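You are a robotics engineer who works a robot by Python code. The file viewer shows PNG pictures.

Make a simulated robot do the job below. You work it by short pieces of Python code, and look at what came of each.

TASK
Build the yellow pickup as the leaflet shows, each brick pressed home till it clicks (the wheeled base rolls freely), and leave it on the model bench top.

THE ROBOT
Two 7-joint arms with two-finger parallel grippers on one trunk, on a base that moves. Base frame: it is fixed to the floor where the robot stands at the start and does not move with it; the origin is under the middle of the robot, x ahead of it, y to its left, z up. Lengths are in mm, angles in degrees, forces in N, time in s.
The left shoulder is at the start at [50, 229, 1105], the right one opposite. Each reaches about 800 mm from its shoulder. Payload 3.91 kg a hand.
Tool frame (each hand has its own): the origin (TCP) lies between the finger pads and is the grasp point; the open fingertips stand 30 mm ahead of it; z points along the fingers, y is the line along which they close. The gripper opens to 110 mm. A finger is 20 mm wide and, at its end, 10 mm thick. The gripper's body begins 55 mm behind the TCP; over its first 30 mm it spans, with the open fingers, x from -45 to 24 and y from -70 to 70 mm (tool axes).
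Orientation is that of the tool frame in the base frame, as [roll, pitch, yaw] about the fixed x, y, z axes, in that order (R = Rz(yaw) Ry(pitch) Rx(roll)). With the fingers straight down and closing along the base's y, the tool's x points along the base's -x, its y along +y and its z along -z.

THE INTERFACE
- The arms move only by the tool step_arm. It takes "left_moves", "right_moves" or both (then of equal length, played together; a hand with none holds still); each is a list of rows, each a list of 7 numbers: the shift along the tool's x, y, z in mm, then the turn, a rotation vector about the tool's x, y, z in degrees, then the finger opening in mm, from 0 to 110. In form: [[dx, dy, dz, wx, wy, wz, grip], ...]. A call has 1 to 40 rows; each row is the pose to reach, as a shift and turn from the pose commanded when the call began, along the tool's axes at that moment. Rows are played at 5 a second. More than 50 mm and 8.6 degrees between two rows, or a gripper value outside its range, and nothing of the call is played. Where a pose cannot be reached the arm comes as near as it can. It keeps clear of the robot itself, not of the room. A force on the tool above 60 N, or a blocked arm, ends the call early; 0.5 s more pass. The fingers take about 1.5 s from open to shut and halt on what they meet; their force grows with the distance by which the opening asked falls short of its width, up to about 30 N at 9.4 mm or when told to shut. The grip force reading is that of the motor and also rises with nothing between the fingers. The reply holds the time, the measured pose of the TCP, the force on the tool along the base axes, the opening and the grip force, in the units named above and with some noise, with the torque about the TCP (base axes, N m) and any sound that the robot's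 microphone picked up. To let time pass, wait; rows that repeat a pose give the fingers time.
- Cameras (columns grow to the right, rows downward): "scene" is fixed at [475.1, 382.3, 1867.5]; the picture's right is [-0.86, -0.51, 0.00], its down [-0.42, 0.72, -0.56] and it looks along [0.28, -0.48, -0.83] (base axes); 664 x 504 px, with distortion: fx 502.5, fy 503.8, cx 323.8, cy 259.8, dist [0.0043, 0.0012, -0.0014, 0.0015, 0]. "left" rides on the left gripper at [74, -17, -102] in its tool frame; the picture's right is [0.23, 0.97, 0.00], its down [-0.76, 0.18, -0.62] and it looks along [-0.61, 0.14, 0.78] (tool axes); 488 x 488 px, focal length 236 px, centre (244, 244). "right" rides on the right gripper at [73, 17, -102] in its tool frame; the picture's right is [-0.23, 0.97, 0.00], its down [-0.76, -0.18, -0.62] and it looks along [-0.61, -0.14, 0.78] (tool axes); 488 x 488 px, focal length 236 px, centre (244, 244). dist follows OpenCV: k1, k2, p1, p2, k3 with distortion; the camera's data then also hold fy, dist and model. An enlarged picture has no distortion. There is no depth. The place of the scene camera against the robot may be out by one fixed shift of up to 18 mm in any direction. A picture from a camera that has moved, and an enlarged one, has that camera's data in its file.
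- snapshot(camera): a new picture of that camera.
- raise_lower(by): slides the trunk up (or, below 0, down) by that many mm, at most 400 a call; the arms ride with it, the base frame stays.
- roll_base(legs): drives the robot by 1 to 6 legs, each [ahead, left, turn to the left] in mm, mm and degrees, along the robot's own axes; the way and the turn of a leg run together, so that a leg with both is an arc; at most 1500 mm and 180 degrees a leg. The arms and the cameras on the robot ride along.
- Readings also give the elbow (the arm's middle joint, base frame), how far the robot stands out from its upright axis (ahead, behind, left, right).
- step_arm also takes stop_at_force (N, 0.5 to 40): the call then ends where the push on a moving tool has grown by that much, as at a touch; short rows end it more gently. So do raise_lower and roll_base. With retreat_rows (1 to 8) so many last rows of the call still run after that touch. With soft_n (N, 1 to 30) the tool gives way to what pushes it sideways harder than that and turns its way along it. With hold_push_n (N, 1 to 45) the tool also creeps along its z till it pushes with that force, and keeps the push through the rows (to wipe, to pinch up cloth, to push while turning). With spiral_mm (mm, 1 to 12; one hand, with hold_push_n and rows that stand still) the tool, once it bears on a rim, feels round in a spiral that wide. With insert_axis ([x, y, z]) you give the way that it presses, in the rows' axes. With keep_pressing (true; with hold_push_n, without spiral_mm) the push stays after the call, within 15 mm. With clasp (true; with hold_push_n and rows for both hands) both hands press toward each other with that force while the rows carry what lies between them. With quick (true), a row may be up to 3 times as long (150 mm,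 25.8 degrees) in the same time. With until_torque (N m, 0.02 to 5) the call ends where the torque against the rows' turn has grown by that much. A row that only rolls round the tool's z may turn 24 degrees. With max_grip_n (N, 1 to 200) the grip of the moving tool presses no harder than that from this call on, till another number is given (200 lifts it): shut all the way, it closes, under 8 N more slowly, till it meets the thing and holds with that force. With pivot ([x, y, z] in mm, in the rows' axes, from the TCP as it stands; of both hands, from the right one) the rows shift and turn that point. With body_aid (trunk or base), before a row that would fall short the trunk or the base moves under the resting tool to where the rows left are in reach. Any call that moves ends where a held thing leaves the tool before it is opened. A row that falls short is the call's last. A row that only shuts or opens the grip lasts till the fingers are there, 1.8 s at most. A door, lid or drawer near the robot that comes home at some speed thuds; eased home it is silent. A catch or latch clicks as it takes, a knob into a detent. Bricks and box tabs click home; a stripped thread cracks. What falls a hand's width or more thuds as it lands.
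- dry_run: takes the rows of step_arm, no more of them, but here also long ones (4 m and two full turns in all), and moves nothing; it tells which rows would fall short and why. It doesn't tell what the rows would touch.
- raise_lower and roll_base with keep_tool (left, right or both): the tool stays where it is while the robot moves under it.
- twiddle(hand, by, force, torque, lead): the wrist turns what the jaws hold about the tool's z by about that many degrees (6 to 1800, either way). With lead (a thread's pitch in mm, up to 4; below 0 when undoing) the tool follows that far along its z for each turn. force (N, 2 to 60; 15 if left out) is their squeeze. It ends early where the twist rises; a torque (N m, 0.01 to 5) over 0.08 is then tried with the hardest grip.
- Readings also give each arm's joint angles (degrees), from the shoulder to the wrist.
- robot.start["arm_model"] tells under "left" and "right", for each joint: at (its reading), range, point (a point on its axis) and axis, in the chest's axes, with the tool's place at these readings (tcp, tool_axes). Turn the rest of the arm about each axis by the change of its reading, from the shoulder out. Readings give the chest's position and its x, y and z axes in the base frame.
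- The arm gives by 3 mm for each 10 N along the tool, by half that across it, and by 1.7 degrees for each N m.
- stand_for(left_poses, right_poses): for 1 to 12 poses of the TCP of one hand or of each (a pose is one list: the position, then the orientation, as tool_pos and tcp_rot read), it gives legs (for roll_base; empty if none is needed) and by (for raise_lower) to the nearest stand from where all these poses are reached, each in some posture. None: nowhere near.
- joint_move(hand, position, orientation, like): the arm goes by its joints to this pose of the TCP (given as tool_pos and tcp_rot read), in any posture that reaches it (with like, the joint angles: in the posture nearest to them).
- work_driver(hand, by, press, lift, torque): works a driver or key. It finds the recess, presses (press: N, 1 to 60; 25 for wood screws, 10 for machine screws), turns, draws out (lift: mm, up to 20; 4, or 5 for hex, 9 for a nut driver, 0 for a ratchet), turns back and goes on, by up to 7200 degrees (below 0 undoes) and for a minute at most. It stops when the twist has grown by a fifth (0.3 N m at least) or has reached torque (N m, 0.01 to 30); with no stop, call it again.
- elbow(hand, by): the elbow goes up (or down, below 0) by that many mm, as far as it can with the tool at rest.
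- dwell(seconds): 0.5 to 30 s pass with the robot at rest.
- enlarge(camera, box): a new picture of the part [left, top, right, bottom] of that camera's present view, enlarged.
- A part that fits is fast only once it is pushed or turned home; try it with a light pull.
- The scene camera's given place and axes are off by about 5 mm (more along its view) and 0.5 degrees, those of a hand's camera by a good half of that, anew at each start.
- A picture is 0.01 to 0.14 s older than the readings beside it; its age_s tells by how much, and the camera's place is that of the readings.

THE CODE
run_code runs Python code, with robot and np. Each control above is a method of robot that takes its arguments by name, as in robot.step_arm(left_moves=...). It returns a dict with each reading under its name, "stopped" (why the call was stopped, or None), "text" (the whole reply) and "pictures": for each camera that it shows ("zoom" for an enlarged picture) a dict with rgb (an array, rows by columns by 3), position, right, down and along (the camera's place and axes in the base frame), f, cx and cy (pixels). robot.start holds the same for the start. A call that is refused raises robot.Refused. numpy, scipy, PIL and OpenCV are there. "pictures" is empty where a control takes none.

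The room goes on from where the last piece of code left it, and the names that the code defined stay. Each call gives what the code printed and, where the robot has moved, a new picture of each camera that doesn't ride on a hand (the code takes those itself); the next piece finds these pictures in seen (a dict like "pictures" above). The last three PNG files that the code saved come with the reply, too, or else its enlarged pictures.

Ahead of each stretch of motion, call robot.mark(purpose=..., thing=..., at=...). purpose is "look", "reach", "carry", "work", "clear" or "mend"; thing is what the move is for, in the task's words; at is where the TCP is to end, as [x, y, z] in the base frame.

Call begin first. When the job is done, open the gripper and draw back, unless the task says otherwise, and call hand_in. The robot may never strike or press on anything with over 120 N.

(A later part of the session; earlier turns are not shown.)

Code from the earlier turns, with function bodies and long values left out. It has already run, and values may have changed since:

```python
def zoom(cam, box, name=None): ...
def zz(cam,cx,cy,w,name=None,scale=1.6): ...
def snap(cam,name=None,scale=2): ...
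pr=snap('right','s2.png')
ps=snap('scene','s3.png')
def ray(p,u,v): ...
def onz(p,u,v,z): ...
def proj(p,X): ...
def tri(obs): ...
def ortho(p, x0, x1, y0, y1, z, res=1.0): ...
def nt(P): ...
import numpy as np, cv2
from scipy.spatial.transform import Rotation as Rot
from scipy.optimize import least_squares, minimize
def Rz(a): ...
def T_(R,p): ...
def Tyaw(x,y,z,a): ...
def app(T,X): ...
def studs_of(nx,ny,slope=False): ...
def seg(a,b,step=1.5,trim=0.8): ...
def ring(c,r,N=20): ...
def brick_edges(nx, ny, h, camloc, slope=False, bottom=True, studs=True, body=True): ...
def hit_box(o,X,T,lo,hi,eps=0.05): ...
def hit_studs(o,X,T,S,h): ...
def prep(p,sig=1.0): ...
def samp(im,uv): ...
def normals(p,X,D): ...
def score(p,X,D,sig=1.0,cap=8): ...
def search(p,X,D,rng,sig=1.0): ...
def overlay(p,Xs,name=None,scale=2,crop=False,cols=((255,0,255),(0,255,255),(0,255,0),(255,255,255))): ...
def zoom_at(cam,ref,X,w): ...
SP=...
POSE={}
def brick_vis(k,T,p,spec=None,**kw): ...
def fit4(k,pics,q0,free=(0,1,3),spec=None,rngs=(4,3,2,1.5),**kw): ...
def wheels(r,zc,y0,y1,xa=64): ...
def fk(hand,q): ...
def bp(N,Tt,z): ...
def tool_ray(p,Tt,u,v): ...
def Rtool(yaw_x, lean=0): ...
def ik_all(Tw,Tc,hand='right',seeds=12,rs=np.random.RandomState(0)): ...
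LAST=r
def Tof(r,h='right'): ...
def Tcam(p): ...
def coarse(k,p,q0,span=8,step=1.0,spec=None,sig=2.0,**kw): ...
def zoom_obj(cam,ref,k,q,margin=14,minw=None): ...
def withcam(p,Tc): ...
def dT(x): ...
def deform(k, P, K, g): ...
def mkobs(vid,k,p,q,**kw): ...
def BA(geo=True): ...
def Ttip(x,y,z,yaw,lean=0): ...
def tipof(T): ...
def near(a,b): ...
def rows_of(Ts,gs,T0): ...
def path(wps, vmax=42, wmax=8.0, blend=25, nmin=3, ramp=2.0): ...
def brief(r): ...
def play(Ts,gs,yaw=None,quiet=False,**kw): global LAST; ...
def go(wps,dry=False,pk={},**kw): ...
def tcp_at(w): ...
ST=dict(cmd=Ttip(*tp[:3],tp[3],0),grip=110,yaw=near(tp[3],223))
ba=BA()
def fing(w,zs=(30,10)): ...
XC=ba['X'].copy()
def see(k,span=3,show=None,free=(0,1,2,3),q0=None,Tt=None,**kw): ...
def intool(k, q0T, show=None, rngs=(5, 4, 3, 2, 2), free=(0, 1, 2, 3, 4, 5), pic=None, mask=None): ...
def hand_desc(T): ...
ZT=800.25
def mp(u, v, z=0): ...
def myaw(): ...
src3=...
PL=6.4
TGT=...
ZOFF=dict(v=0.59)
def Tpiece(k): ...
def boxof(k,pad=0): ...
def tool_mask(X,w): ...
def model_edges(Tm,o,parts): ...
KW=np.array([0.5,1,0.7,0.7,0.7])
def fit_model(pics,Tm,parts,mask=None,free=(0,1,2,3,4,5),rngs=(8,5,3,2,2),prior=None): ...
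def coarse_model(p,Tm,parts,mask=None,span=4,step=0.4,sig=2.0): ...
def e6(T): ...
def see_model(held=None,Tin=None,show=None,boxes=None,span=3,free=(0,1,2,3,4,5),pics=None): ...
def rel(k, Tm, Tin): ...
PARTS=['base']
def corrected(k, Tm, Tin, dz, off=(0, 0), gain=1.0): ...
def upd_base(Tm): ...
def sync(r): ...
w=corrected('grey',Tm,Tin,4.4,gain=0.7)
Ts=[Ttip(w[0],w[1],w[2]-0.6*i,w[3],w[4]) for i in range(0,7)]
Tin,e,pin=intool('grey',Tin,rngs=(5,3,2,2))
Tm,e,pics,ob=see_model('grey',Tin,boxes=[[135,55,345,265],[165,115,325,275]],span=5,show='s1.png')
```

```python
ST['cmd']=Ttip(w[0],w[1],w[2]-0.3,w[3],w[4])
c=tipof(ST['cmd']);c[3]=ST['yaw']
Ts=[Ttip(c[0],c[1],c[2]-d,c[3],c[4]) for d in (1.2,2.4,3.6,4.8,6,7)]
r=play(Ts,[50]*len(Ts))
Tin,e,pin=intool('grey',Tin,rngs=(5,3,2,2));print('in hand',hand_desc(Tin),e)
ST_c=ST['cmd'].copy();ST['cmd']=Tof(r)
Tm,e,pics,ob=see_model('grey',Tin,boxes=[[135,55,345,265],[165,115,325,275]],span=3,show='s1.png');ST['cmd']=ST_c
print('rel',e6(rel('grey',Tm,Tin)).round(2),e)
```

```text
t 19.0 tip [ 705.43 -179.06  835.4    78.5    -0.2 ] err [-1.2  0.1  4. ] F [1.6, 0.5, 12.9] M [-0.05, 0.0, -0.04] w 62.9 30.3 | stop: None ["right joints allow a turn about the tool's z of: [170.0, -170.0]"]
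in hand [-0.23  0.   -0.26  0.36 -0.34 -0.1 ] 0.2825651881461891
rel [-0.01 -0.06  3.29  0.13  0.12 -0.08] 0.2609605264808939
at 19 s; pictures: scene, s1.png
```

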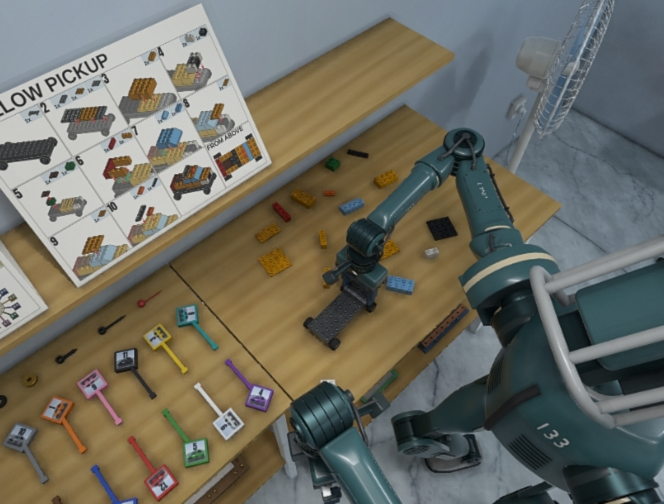

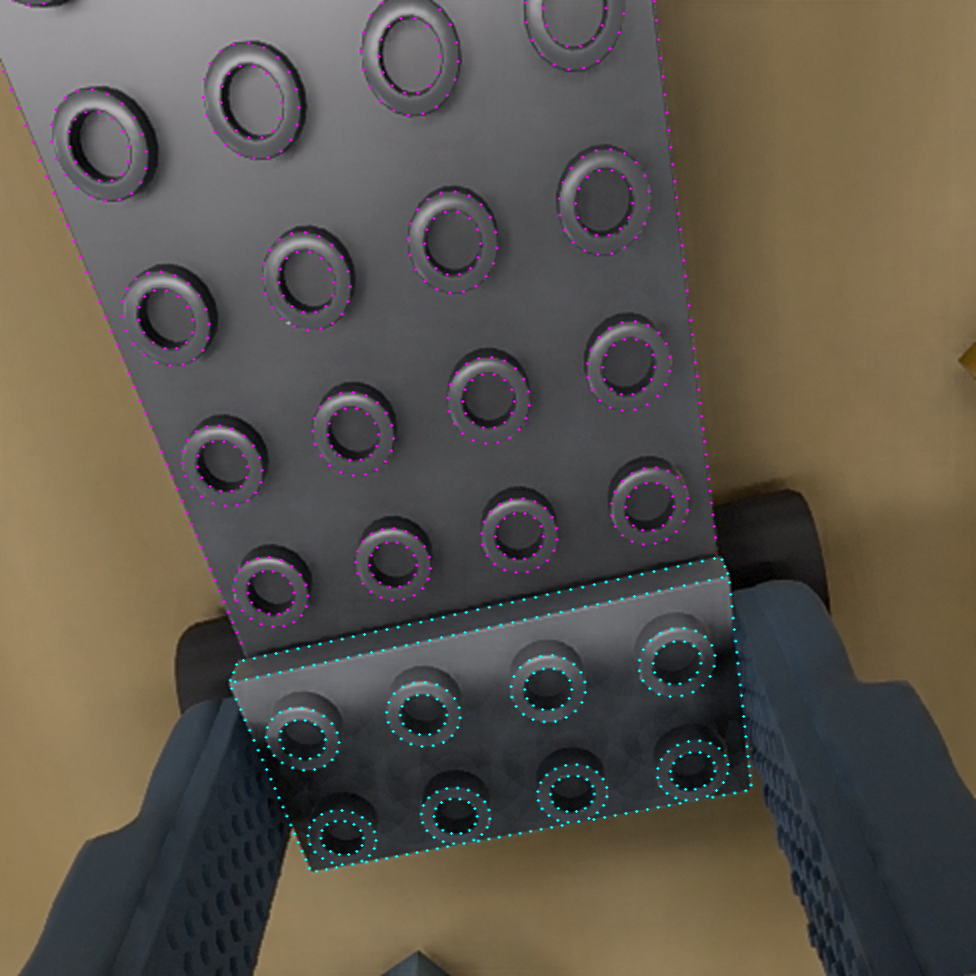

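```python
def check(k,show=None,span=3,inhand=True):
    global Tin,Tm
    if inhand: Tin,e0,pin=intool(k,Tin,rngs=(5,3,2,2))
    c=ST['cmd'].copy();ST['cmd']=Tof(LAST)
    Tm,e,pics,ob=see_model(k,Tin,boxes=[[135,55,345,265],[165,115,325,275]],span=span,show=show);ST['cmd']=c
    d=e6(rel(k,Tm,Tin));print('   in hand',hand_desc(Tin),'rel',d.round(2),round(e,2));return d
c=tipof(ST['cmd']);c[3]=ST['yaw']
Ts=[Ttip(c[0],c[1],c[2]-d,c[3],c[4]) for d in (1.5,3,4.5,6,7)]
r=play(Ts,[50]*len(Ts));check('grey','s1.png')
```

```text
t 20.2 tip [ 706.02 -179.39  832.6    78.7    -0.1 ] err [-0.5 -0.2  8.2] F [-0.9, 0.6, 24.4] M [-0.06, 0.16, 0.03] w 62.9 30.3 | stop: None ["right joints allow a turn about the tool's z of: [170.0, -170.0]", 'heard: click']
   in hand [-0.23 -0.02 -0.23  0.36 -0.33 -0.1 ] rel [ 0.01 -0.03  0.32 -0.07 -0.29 -0.07] 0.23
at 20 s; pictures: scene, s1.png
```

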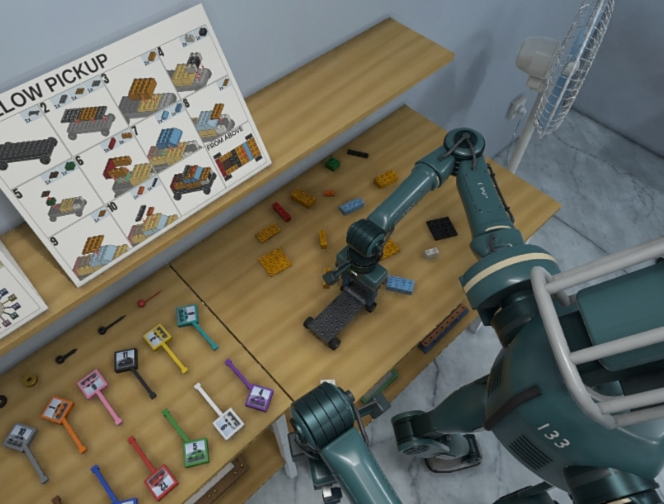

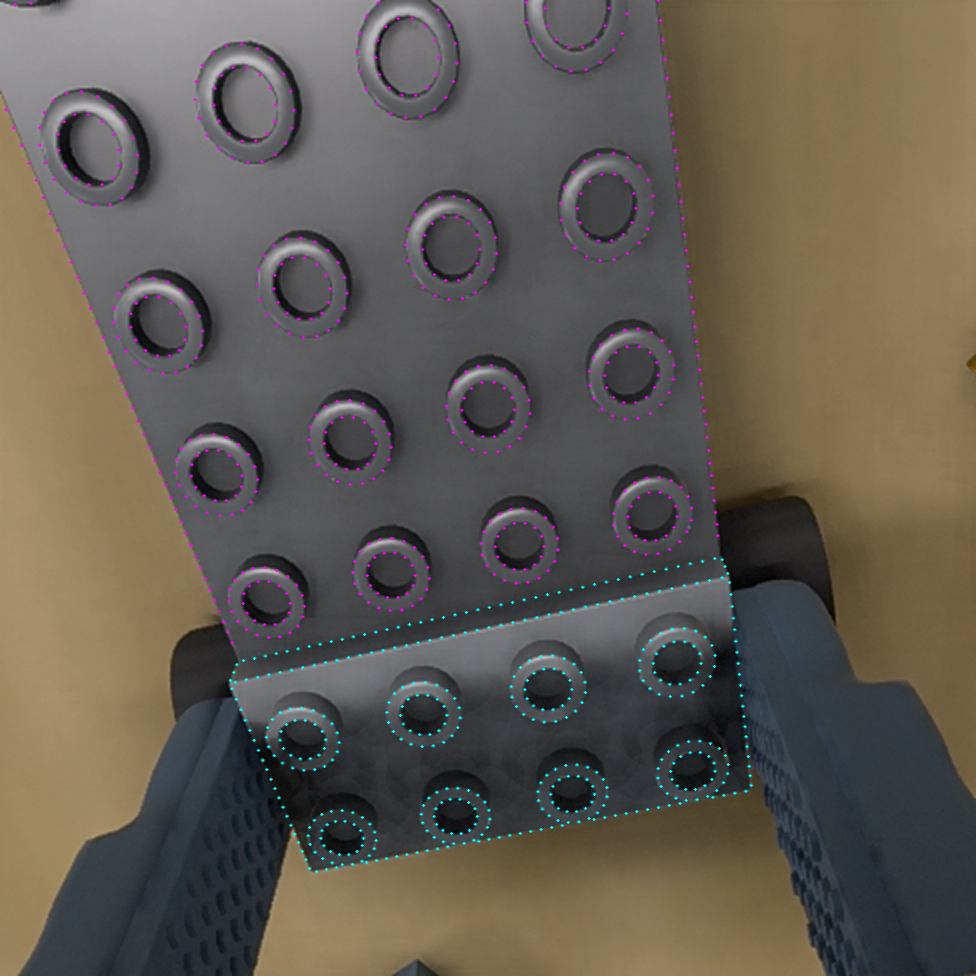

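```python
c=tipof(ST['cmd']);c[3]=ST['yaw']
Ts=[Ttip(c[0],c[1],c[2]-d,c[3],c[4]) for d in (1.2,2.4)]
r=play(Ts,[50]*len(Ts));check('grey','s1.png')
print(ST['cmd'][2,3]-30,POSE['y44'])
```

```text
t 20.9 tip [ 705.83 -177.07  832.1    78.6    -0.3 ] err [-0.6  2.  10.1] F [-1.4, 1.4, 31.3] M [-0.01, 0.51, -0.02] w 62.9 30.2 | stop: None ["right joints allow a turn about the tool's z of: [170.0, -170.0]"]
   in hand [-0.26  0.04 -0.23  0.5  -0.15 -0.17] rel [ 0.04 -0.09  0.12 -0.4  -0.25 -0.16] 0.24
821.9589622108097 [ 936.95367247 -169.56109926  800.2375003  -205.17871387]
at 21 s; pictures: scene, s1.png
```

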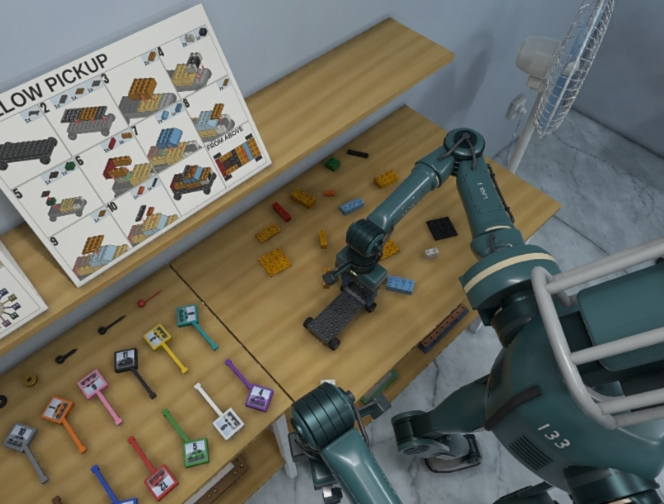

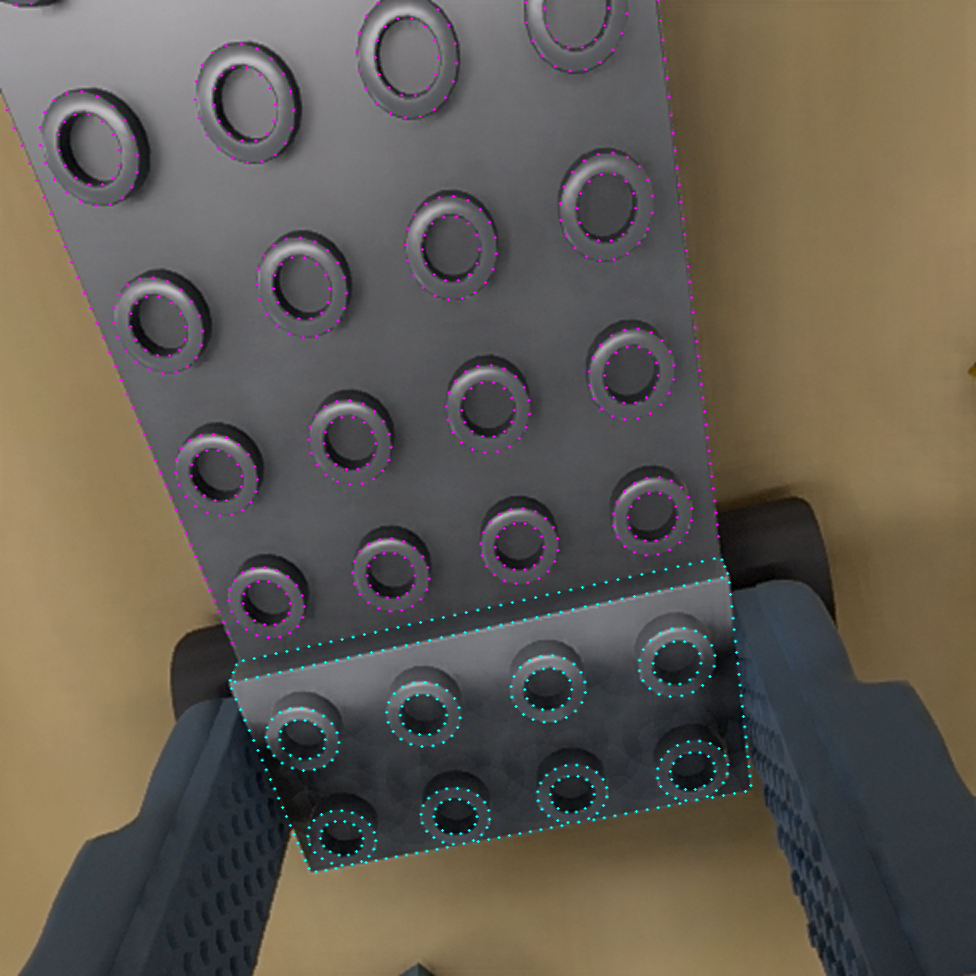

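```python
src4=r'''
def cur():
    c=tipof(ST['cmd']);c[3]=near(c[3],ST['yaw']);return c
def release(name,wopen,up=22,Fz=None):
    c=cur();F=LAST['right_wrist_force'][2] if Fz is None else Fz;d=max(0,F-1.5)/3.0
    robot.mark(purpose='clear',thing=name,at=tcp_at([c[0],c[1],c[2]+d+up,c[3],c[4]]))
    P=lambda z:Ttip(c[0],c[1],c[2]+z,c[3],c[4])
    Ts=([P(d*0.6),P(d)] if d>1 else [])+[P(d),P(d+up*0.35),P(d+up)];gs=([ST['grip']]*2 if d>1 else [])+[wopen]*3
    return play(Ts,gs)
def grab(k,name,yawoff,lift,wopen,wshut=None,off=(0,0),lean=0,show=None,q=None,**kw):
    # from the hover: look, go down round the piece and shut.  lift: fingertips over the piece's underside
    global Tin
    if q is None: q,p=see(k,show=show)
    POSE[k]=q;yw=near(q[3]+yawoff,ST['yaw']);xy=q[:2]+Rz(yw)[:2,:2]@np.array(off,float)
    c=cur();z=q[2]+lift;wshut=max(0,wopen-26) if wshut is None else wshut
    top=min(c[2]-3,q[2]+SP[k][2]+9)
    Ts,gs,yaw=path([[xy[0],xy[1],top,yw,lean,wopen],[xy[0],xy[1],z,yw,lean,wopen]],vmax=13,blend=5,ramp=2.5)
    r=play(Ts+[Ts[-1]],gs+[wshut],yaw,**kw)
    T0=np.linalg.inv(ST['cmd'])@Tyaw(*q)
    Tin=coarse_hand(k,T0);Tin,e,_=intool(k,Tin,rngs=(5,4,3,2,2),mask=lambda X:tool_mask(X,r['right_grip_width']+2),show='hand.png');print('   gripped',hand_desc(Tin),round(e,2))
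    return r
def coarse_hand(k,T0,span=2.5):
    nx,ny,h=SP[k];C=np.array([[sx*(nx*8+9),sy*(ny*8+9),z] for sx in(-1,1) for sy in(-1,1) for z in (0,h+4)])
    uv=proj(withcam(pr,XC),app(T0,C));c=(uv.min(0)+uv.max(0))/2;w=max((uv.max(0)-uv.min(0)).max(),110)
    p=withcam(zoom('right',[float(c[0]-w/2),float(c[1]-w/2),float(c[0]+w/2),float(c[1]+w/2)]),XC)
    P,D,K=brick_vis(k,T0,p);X=app(T0,P);gx,gy=prep(p,2.0);uv,N=normals(p,X,D@T0[:3,:3].T);g=np.arange(-span,span+.01,0.25)
    Jx=proj(p,X+T0[:3,0])-uv;Jy=proj(p,X+T0[:3,1])-uv;dx,dy=[a.ravel() for a in np.meshgrid(g,g)]
    Q=uv[None]+dx[:,None,None]*Jx[None]+dy[:,None,None]*Jy[None]
    s=np.tanh(np.linalg.norm(samp(gx,Q)*N[None,:,:1]+samp(gy,Q)*N[None,:,1:],axis=2)/4).mean(1);i=s.argmax()
    return T0@dT([dx[i],dy[i],0,0,0,0])
def seat_tip(k,toolyaw,dz,off=(0,0),lean=0):
    # fingertip pose that holds piece k dz over its seat, tool yaw near toolyaw
    best=None
    for a in (0,90,180,270):
        nx,ny,_=SP[k]
        if (a%180 and nx!=ny) or (a and k=='slope'): continue
        Tw=Tyaw(*POSE['base'])@Tpiece(k)@Tyaw(off[0],off[1],dz,a)
        Tt=Tw@np.linalg.inv(Tin);yw=near(tipof(Tt)[3],toolyaw)
        if best is None or abs(yw-toolyaw)<abs(best[0]-toolyaw): best=(yw,Tw)
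    yw,Tw=best;R=Rtool(yw,lean);p=Tw[:3,3]-R@Tin[:3,3]+30*R[:,2]
    return np.r_[p,yw,lean]
def measure(k,show='s1.png',span=3,boxes=None,free=(0,1,2,3,4,5)):
    global Tin,Tm
    Tin,e0,_=intool(k,Tin,rngs=(4,3,2,2),mask=lambda X:tool_mask(X,LAST['right_grip_width']+2))
    Tm,e,pics,ob=see_model(k,Tin,boxes=boxes or [[125,45,355,275],[165,115,325,275]],span=span,show=show,free=free)
    d=e6(rel(k,Tm,Tin));print('   in hand',hand_desc(Tin),round(e0,2),'| rel',d.round(2),round(e,2),'| model',e6(ST['cmd']@Tm).round(1));return d
def scene_base(show=None):
    # the model as the scene camera sees it
    p=withcam(zoom_at('scene',withcam(ps,CS),POSE['base'][:3]+[0,0,15],110),CS)
    T=coarse_model(p,Tyaw(*POSE['base']),PARTS,span=7,step=0.5,sig=1.5)
    T,e,ob,P=fit_model([p],T,PARTS,free=(0,1,5),rngs=(3,2,1.5))
    x=e6(T);print('   scene base',x[[0,1,5]].round(2),'was',POSE['base'][[0,1,3]].round(2),round(e,2))
    if show: overlay(p,[app(T,P)],show,scale=2)
    return x
'''
open('lib4.py','w').write(src4);exec(src4)
CS=ba['C']['scene'].copy();CS[2,3]-=1.85
PARTS=['base','grey']
r=release('grey 2x4 plate',76)
g=POSE['y44'];yw=near(g[3]+270,70)
robot.mark(purpose='reach',thing='yellow 4x4 plate',at=tcp_at([g[0],g[1],ZT+1,yw,0]))
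r=go([[*bp(830,60,858),72,0,78],[g[0],g[1],ZT+30,yw,0,78]])
q,p=see('y44',show='s1.png');x=scene_base('s2.png')
```

```text
t 22.6 tip [ 706.86 -178.48  850.8    78.6    -0.1 ] err [ 0.4  0.7 -3.1] F [-0.9, -0.6, -0.4] M [0.01, -0.01, -0.01] w 75.8 0.1 | stop: None ["right joints allow a turn about the tool's z of: [170.0, -170.0]"]
t 24.7 tip [ 934.47 -169.47  827.9    64.8    -0.1 ] err [-2.6  0.1 -2.4] F [-0.6, -0.4, -0.7] M [0.03, -0.04, -0.02] w 77.7 0.1 | stop: None ["right joints allow a turn about the tool's z of: [190.0, -150.0]"]
   rows 8 q [65.0, 73.1, -59.1, 76.3, -98.6, 94.8, -20.5] elbow (778.9, -156.6, 1026.0)
  see y44 [ 941.05 -167.12  802.42 -205.26] moved [ 4.09  2.44  2.18 -0.08] e 0.32
   scene base [ 716.67 -118.92 -101.82] was [ 719.28 -116.26 -101.48] 0.13
at 25 s; pictures: scene, s1.png, s2.png
```

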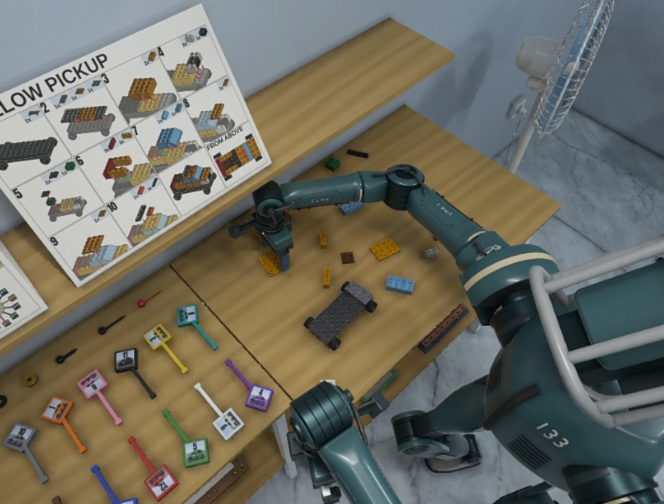

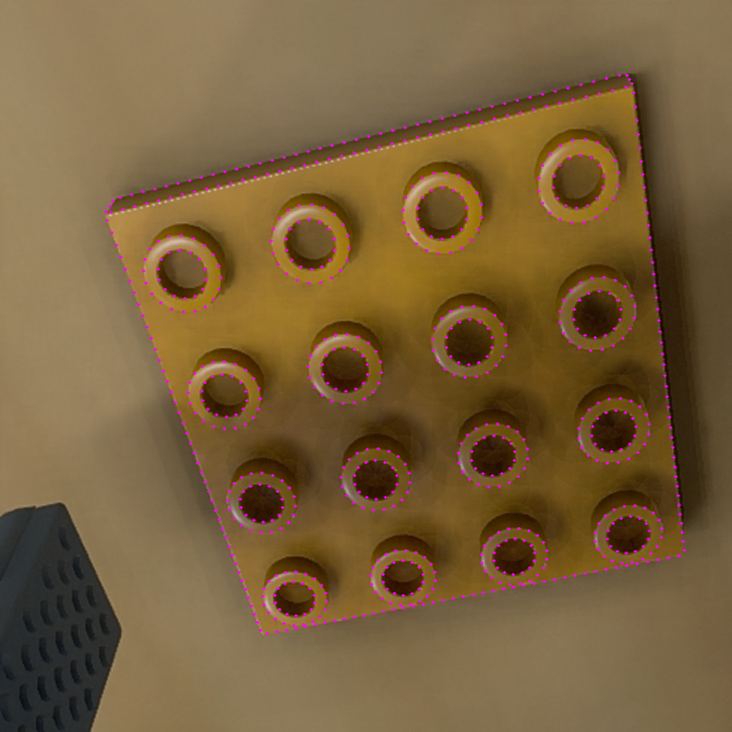

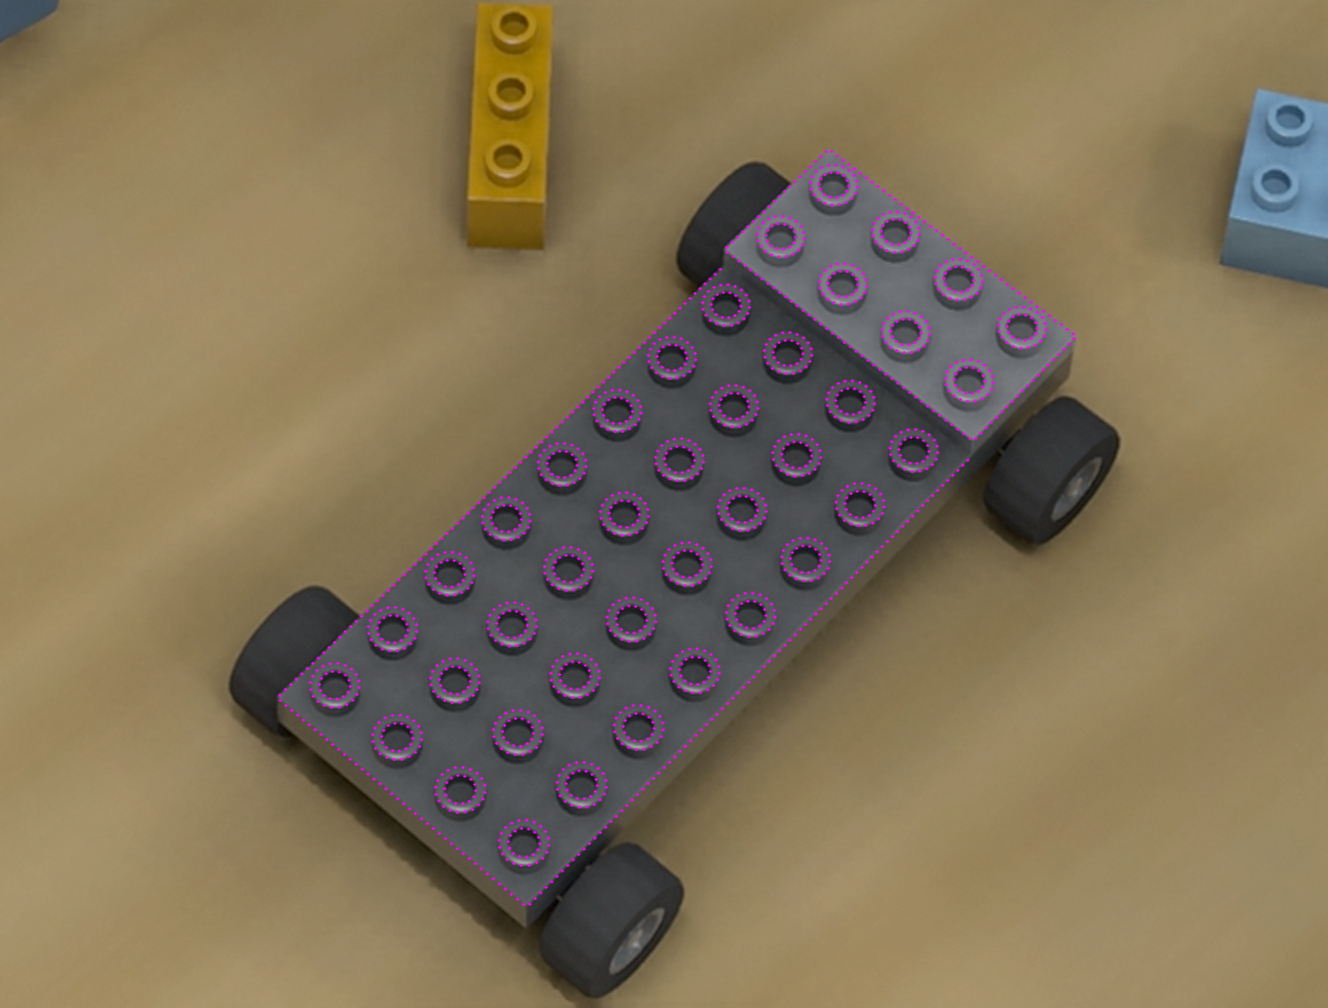

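```python
def scene_see(k,q0=None,span=4,yaws=(0,),show=None):
    q0=np.array(POSE[k] if q0 is None else q0,float);q0[2]=ZT
    p=withcam(zoom_at('scene',withcam(ps,CS),q0[:3]+[0,0,8],100),CS);best=None
    for dy in yaws:
        q=coarse(k,p,q0+[0,0,0,dy],span=span,step=0.5,sig=1.5);q,e,ob=fit4(k,[p],q,rngs=(3,2,1.5))
        P,D,K=brick_vis(k,Tyaw(*q),p);s=score(p,app(Tyaw(*q),P),D@Rz(q[3]).T).mean()
        if best is None or s>best[0]: best=(s,q,e,P)
    s,q,e,P=best
    if show: overlay(p,[app(Tyaw(*q),P)],show,scale=3,crop=600)
    return q,e,s
psn=snap('scene','s2.png')
c=onz(withcam(ps,CS),326.5,276,ZT+14);print(c,POSE['y13a'])
q,e,s=scene_see('y13a',[c[0],c[1],ZT,-60],span=7,yaws=(-5,0,5),show='s1.png');print(q.round(1),e,s,nt(q[:3]));POSE['y13a']=q
for k in SP:
    if k in PARTS or k=='y44': continue
    q,e,s=scene_see(k);print(k,(q-POSE[k]).round(1),round(e,2),round(s,1))
```

```text
[ 799.60619526 -194.05229248  814.25      ] [ 824.47307294 -124.31220349  800.2375003   -55.00370126]
[ 797.3 -191.4  800.2  -61.6] 0.2794685125078622 7.4535392231513695 (819.1, 37.2, 800.2)
y24p [ 0.4 -0.1  0.   0.4] 0.4 3.5
red [-1.5  0.6  0.  -0.2] 0.31 3.6
y24a [ 3.6  4.3  0.  -0. ] 0.35 2.3
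orange [3.4 4.  0.  2.2] 0.41 2.3
green [-0.   0.   0.   0.1] 0.23 6.9
blk14 [ 0.  -0.   0.   0.1] 0.33 7.1
y13a [-0.1  0.   0.  -0.1] 0.29 7.5
y13b [ 0.1 -0.2  0.  -0.1] 0.27 7.1
slope [-0.   0.1  0.   0. ] 0.2 5.7
y24b [ 4.3 -1.8  0.  -0.3] 0.43 2.9
brown [-0.   0.1  0.   0.1] 0.19 6.8
blk22 [-3.3 -4.   0.  -0.3] 0.34 1.5
y34 [-0.  0.  0.  0.] 0.17 7.4
blue [-0.1  0.1  0.  -0. ] 0.19 7.3
whA [ 0.1 -0.   0.  -0.3] 0.23 3.9
whB [-0.1  0.   0.  -0.1] 0.19 7.1
blk44 [2.7 4.6 0.  0.3] 0.38 1.0
at 25 s; pictures: s2.png, s1.png
```

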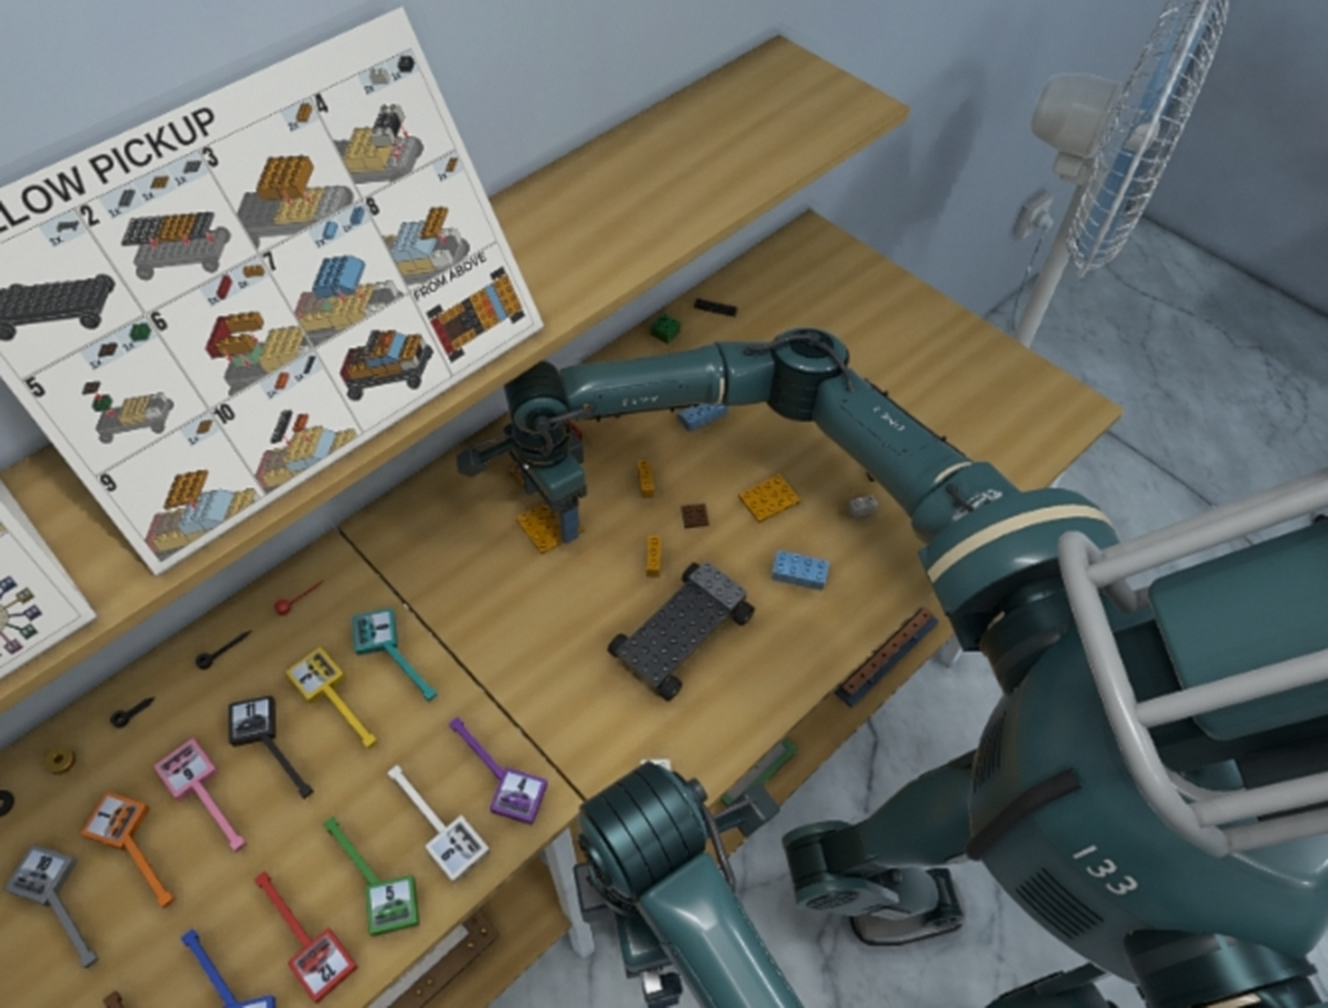

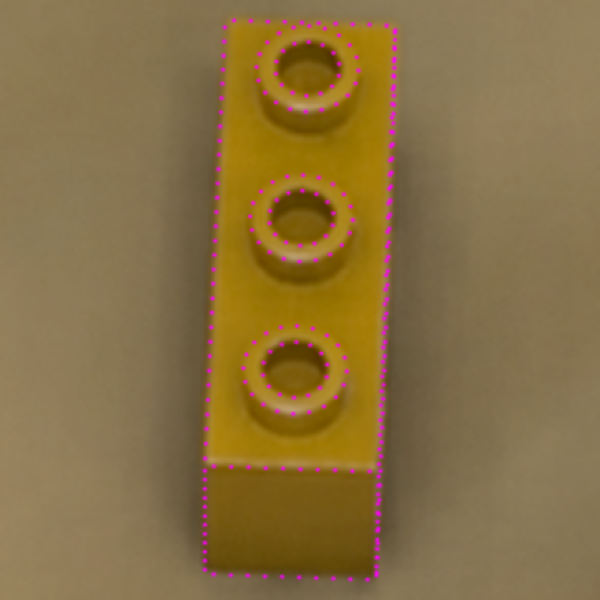

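```python
def resync(gain=0.5):
    ST['cmd'][:3,3]+=gain*(np.array(LAST['right_tool_pos'])-ST['cmd'][:3,3])
ST['cmd'][:3,3]+=[-1.6,0,-2.2]
r=grab('y44','yellow 4x4 plate',270,0.9,76)
x=scene_base();POSE['base'][[0,1,3]]=x[[0,1,5]]
BOFF=np.array([1.0,1.2,0,0,0])
w=seat_tip('y44',78,11,off=(-0.3,0))+BOFF;c=cur();print(w)
if 58<r['right_grip_width']<66:
    robot.mark(purpose='carry',thing='yellow 4x4 plate',at=tcp_at(w))
    r=go([[c[0],c[1],ZT+28,c[3],0,50],[*bp(850,90,850),70,0,50],[w[0],w[1],w[2]+14,w[3],0,50],[*w,50]]);resync()
    d=measure('y44')
```

```text
see y44 [ 939.44 -167.12  800.21 -205.26] moved [ 2.49  2.44 -0.02 -0.08] e 0.31
t 26.2 tip [ 940.32 -166.7   800.8    64.4    -0.1 ] err [ 0.8  0.4 -0.3] F [0.0, 0.2, 0.4] M [0.01, 0.03, 0.02] w 62.7 30.1 | stop: None ["right joints allow a turn about the tool's z of: [190.0, -150.0]"]
   gripped [-1.3   0.01 -2.17 -0.14 -0.3  89.89] 0.26
   scene base [ 716.67 -118.92 -101.82] was [ 719.28 -116.26 -101.48] 0.13
[ 714.72734315 -131.81500073  845.44649022   78.29174517    0.        ]
t 28.5 tip [ 714.85 -129.91  844.2    78.3    -0.  ] err [ 0.1  1.9 -1.2] F [0.4, 0.7, -0.6] M [0.04, 0.01, 0.01] w 62.7 30.4 | stop: None ["right joints allow a turn about the tool's z of: [160.0, -170.0]"]
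   rows 9 q [58.6, 88.3, -57.3, 129.4, -89.9, 91.6, 6.0] elbow (756.3, -228.0, 1057.7)
   in hand [-1.28 -0.   -2.14  0.11 -0.24 89.96] 0.3 | rel [ 0.35  1.06 10.95 -0.37 -0.13 -0.  ] 0.24 | model [ 716.8 -115.9  824.7    0.1    0.  -101.7]
at 28 s; pictures: scene, hand.png, s1.png
```

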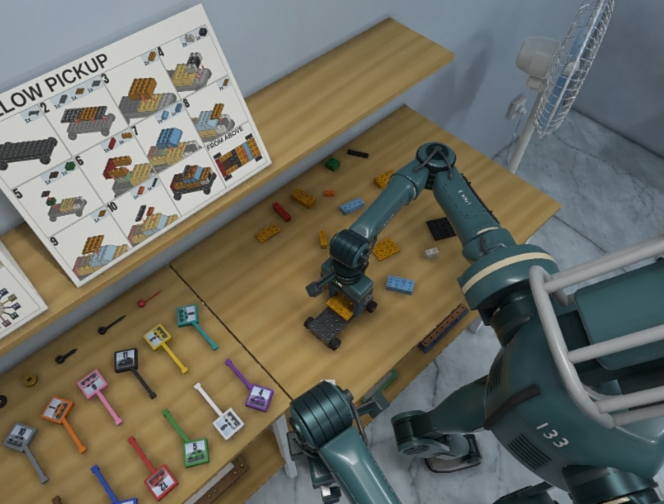

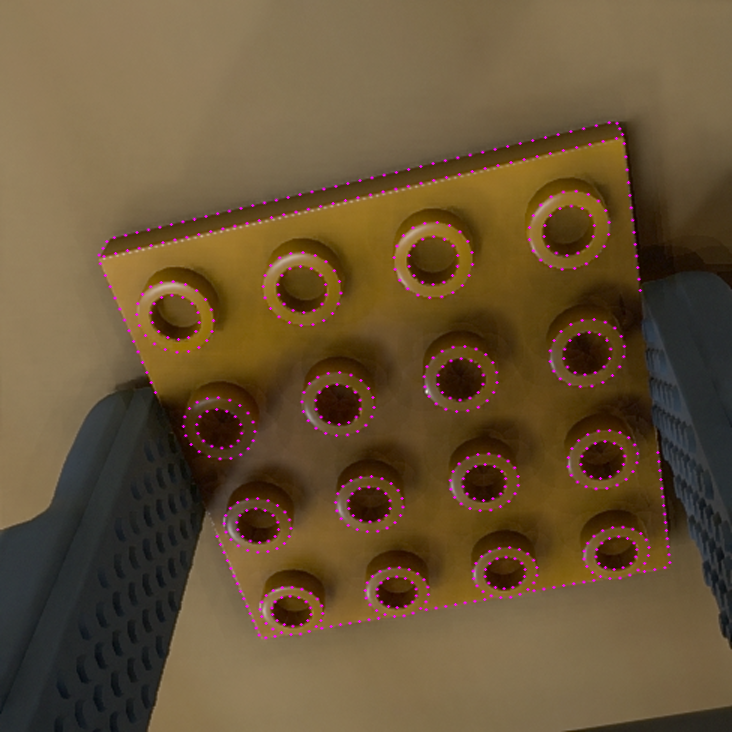

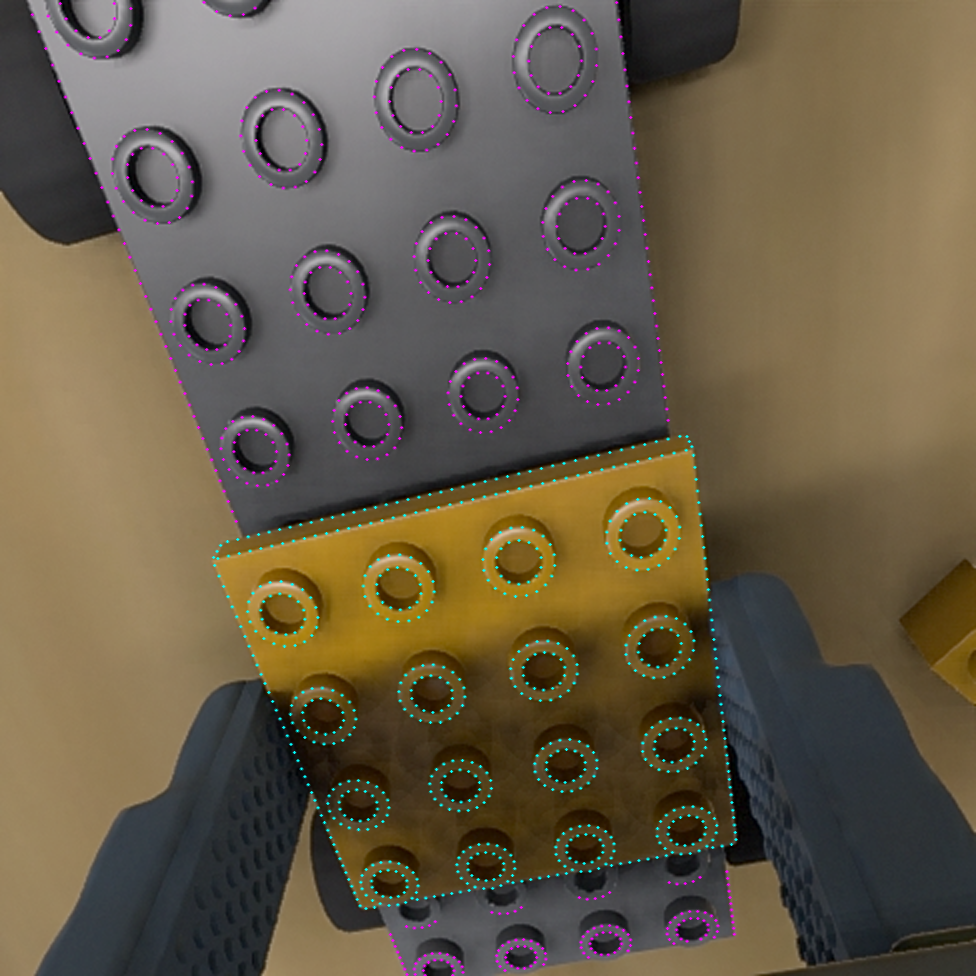

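```python
def lower(k,dz,off=(0,0),gain=0.8,side_first=True):
    w=corrected(k,Tm,Tin,dz,off=off,gain=gain);c=cur();g=ST['grip']
    fr=[(0.75,0.25),(1,0.7),(1,1)]
    Ts=[Ttip(*(c[:2]+a*(w[:2]-c[:2])),c[2]+b*(w[2]-c[2]),c[3]+a*(w[3]-c[3]),c[4]) for a,b in fr]
    return play(Ts,[g]*3,w[3])
def press(k,depth,gain=0.7,off=(0,0),step=2.0,z0=4.2):
    # depth: commanded travel below first contact
    w=corrected(k,Tm,Tin,z0,off=off,gain=gain);g=ST['grip']
    ds=np.r_[0,1.0,np.linspace(2.2,depth,int(np.ceil((depth-2.2)/step))+1)]
    Ts=[Ttip(w[0],w[1],w[2]-d,w[3],w[4]) for d in ds]
    return play(Ts,[g]*len(Ts),w[3])
def more(depth,step=1.5):
    c=cur();ds=np.linspace(0,depth,int(np.ceil(depth/step))+1)[1:]
    return play([Ttip(c[0],c[1],c[2]-d,c[3],c[4]) for d in ds],[ST['grip']]*len(ds))
robot.mark(purpose='work',thing='yellow 4x4 plate',at=tcp_at(seat_tip('y44',78,0)))
r=lower('y44',5.2,off=(-0.45,0));d=measure('y44')
```

```text
t 29.3 tip [ 716.25 -131.11  839.6    78.3    -0.  ] err [ 2.1 -1.   0.5] F [-0.6, -0.3, 0.8] M [0.01, 0.01, -0.03] w 62.7 29.7 | stop: None ["right joints allow a turn about the tool's z of: [160.0, -170.0]"]
   in hand [-1.3  -0.03 -2.15  0.15 -0.2  89.96] 0.27 | rel [-0.78  0.91  5.34 -0.21 -0.21  0.02] 0.28 | model [ 716.  -116.2  824.6    0.     0.1 -101.8]
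at 29 s; pictures: scene, s1.png
```

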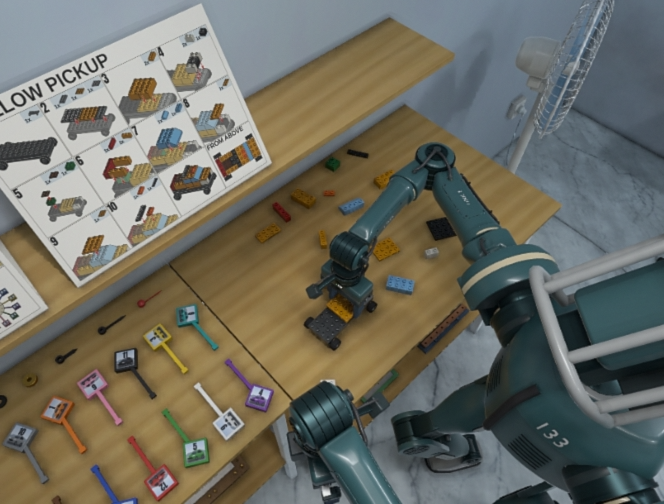

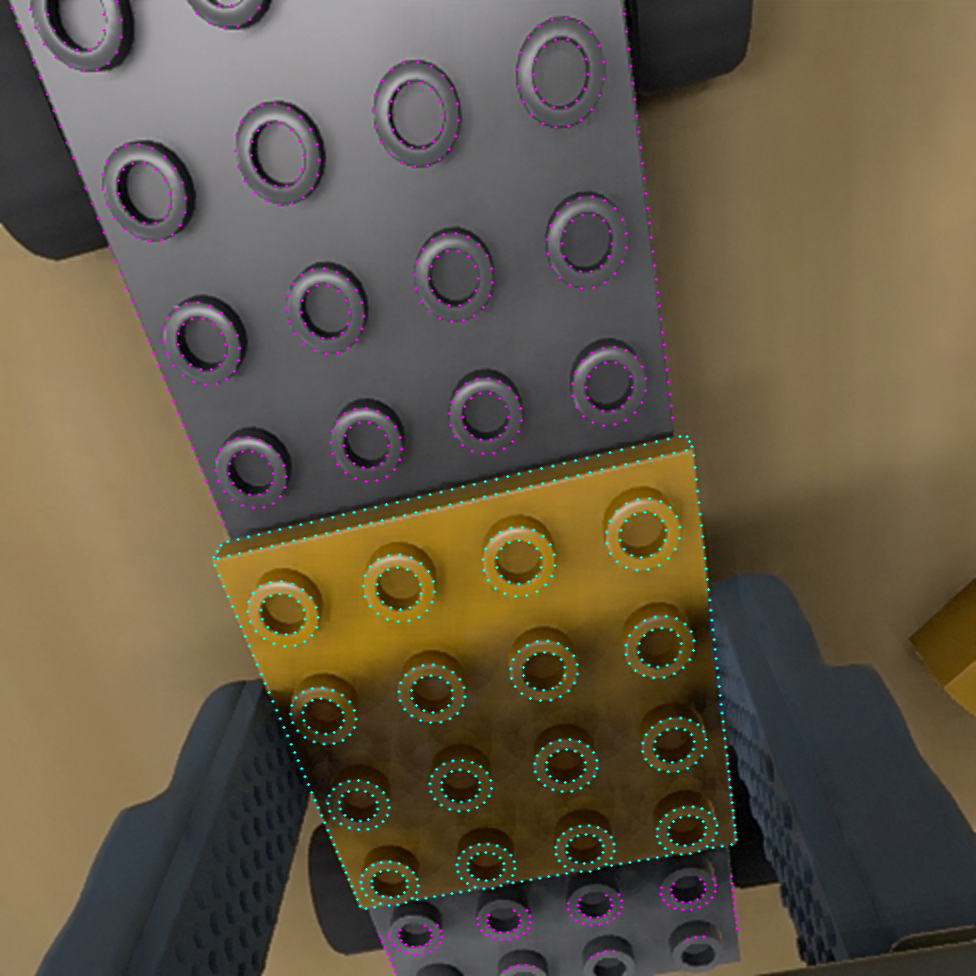

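```python
r=press('y44',9,gain=0.95,off=(-0.1,0));d=check('y44','s1.png')
if max(abs(d[0]),abs(d[1]))<0.35 and d[2]<3.9:
    r=more(8);d=check('y44','s1.png')
```

```text
t 30.8 tip [ 714.33 -130.07  837.     78.3    -0.3 ] err [1.1 0.3 8.1] F [-1.1, -0.4, 16.8] M [-0.08, 0.09, 0.03] w 62.7 30.0 | stop: None ["right joints allow a turn about the tool's z of: [160.0, -170.0]"]
   in hand [-1.33 -0.02 -2.19  0.16 -0.17 89.97] rel [-0.02  0.02  3.3  -0.04 -0.03 -0.03] 0.24
t 32.2 tip [ 715.28 -129.61  835.1    78.19   -0.7 ] err [ 1.8  0.6 14.2] F [0.2, 0.1, 32.8] M [0.0, 0.03, 0.02] w 63.0 29.8 | stop: None ["right joints allow a turn about the tool's z of: [160.0, -170.0]"]
   in hand [-1.37 -0.03 -0.71  1.08 -0.62 89.98] rel [-0.03  0.02  2.99 -0.03 -0.37 -0.04] 0.26
at 32 s; pictures: scene, s1.png
```

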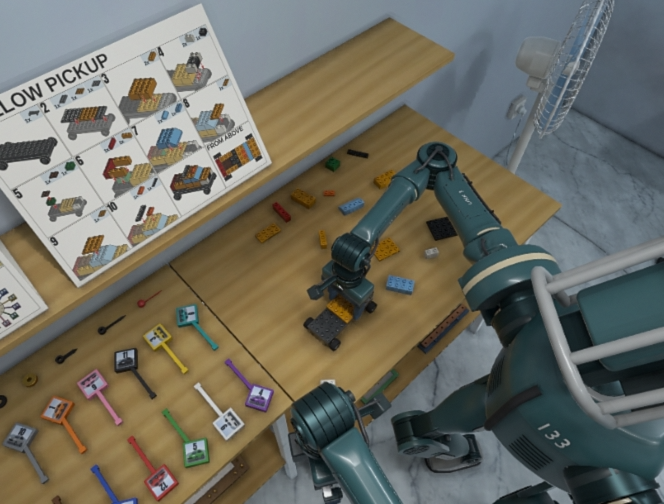

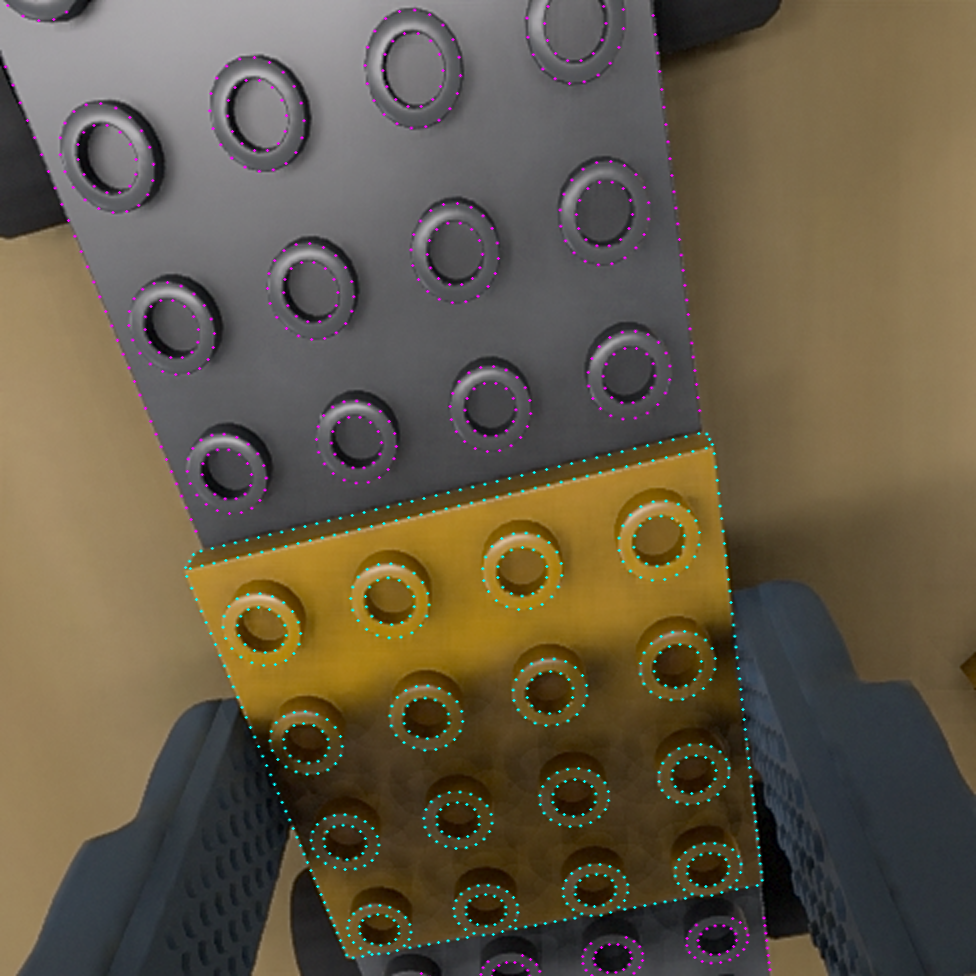

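```python
def over_top(k,wopen,wpress,rise,shift=(0,0)):
    # unload, open, come up over the piece and narrow the fingers
    c=cur();F=LAST['right_wrist_force'][2];d=max(0,F-1.5)/2.5;s=Rz(myaw()-180)[:2,:2]@np.array(shift,float)
    P=lambda z,a=0:Ttip(c[0]+a*s[0],c[1]+a*s[1],c[2]+z,c[3],c[4])
    Ts=([P(d*0.6),P(d)] if d>1 else [])+[P(d),P(d+rise*0.5),P(d+rise),P(d+rise,1),P(d+rise,1)]
    gs=([ST['grip']]*2 if d>1 else [])+[wopen]*3+[wpress if any(shift) else wopen,wpress]
    if not any(shift): Ts.pop(-2);gs.pop(-2)
    return play(Ts,gs)
def see_loose(k,dz,show='s1.png',span=3,boxes=None,Tcmd=None):
    # pose of a piece that lies on the model, and of the fingertips, in model axes
    global Tin,Tm
    c=ST['cmd'].copy()
    if Tcmd is not None: ST['cmd']=Tcmd
    T0=np.linalg.inv(ST['cmd'])@Tyaw(*POSE['base'])@Tpiece(k)@Tyaw(0,0,dz,0)
    Tm,e,pics,ob=see_model(k,T0,boxes=boxes or [[125,45,355,275],[165,115,325,275]],span=span);ST['cmd']=c
    Tin,e0,_=intool(k,Tm@Tpiece(k)@Tyaw(0,0,dz,0),rngs=(8,5,3,2,2),mask=lambda X:tool_mask(X,LAST['right_grip_width']))
    if show: overlay(pics[0],[app(Tm,np.vstack([o[1] for o in ob])),app(Tin,brick_vis(k,Tin,pics[0])[0])],show,scale=2)
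    d=e6(rel(k,Tm,Tin));tip=app(np.linalg.inv(Tm@Tpiece(k)),[0,0,30])
    print('   rel',d.round(2),round(e0,2),round(e,2),'tips from seat',tip.round(2));return d,tip
upd_base(np.linalg.inv(ST['cmd'])@Tof(LAST)@Tm)
r=over_top('y44',70,38,12.5);resync()
d,tip=see_loose('y44',3.0)
```

```text
t 34.3 tip [ 714.2 -130.3  846.2   78.3    0. ] err [1.1 0.2 0.2] F [0.6, 0.2, -0.4] M [-0.01, 0.03, 0.02] w 37.9 0.1 | stop: None ["right joints allow a turn about the tool's z of: [160.0, -170.0]"]
   rel [ 0.03  0.01  2.94  0.02 -0.46 -0.02] 0.23 0.23 tips from seat [-1.86  0.   15.17]
at 34 s; pictures: scene, s1.png
```

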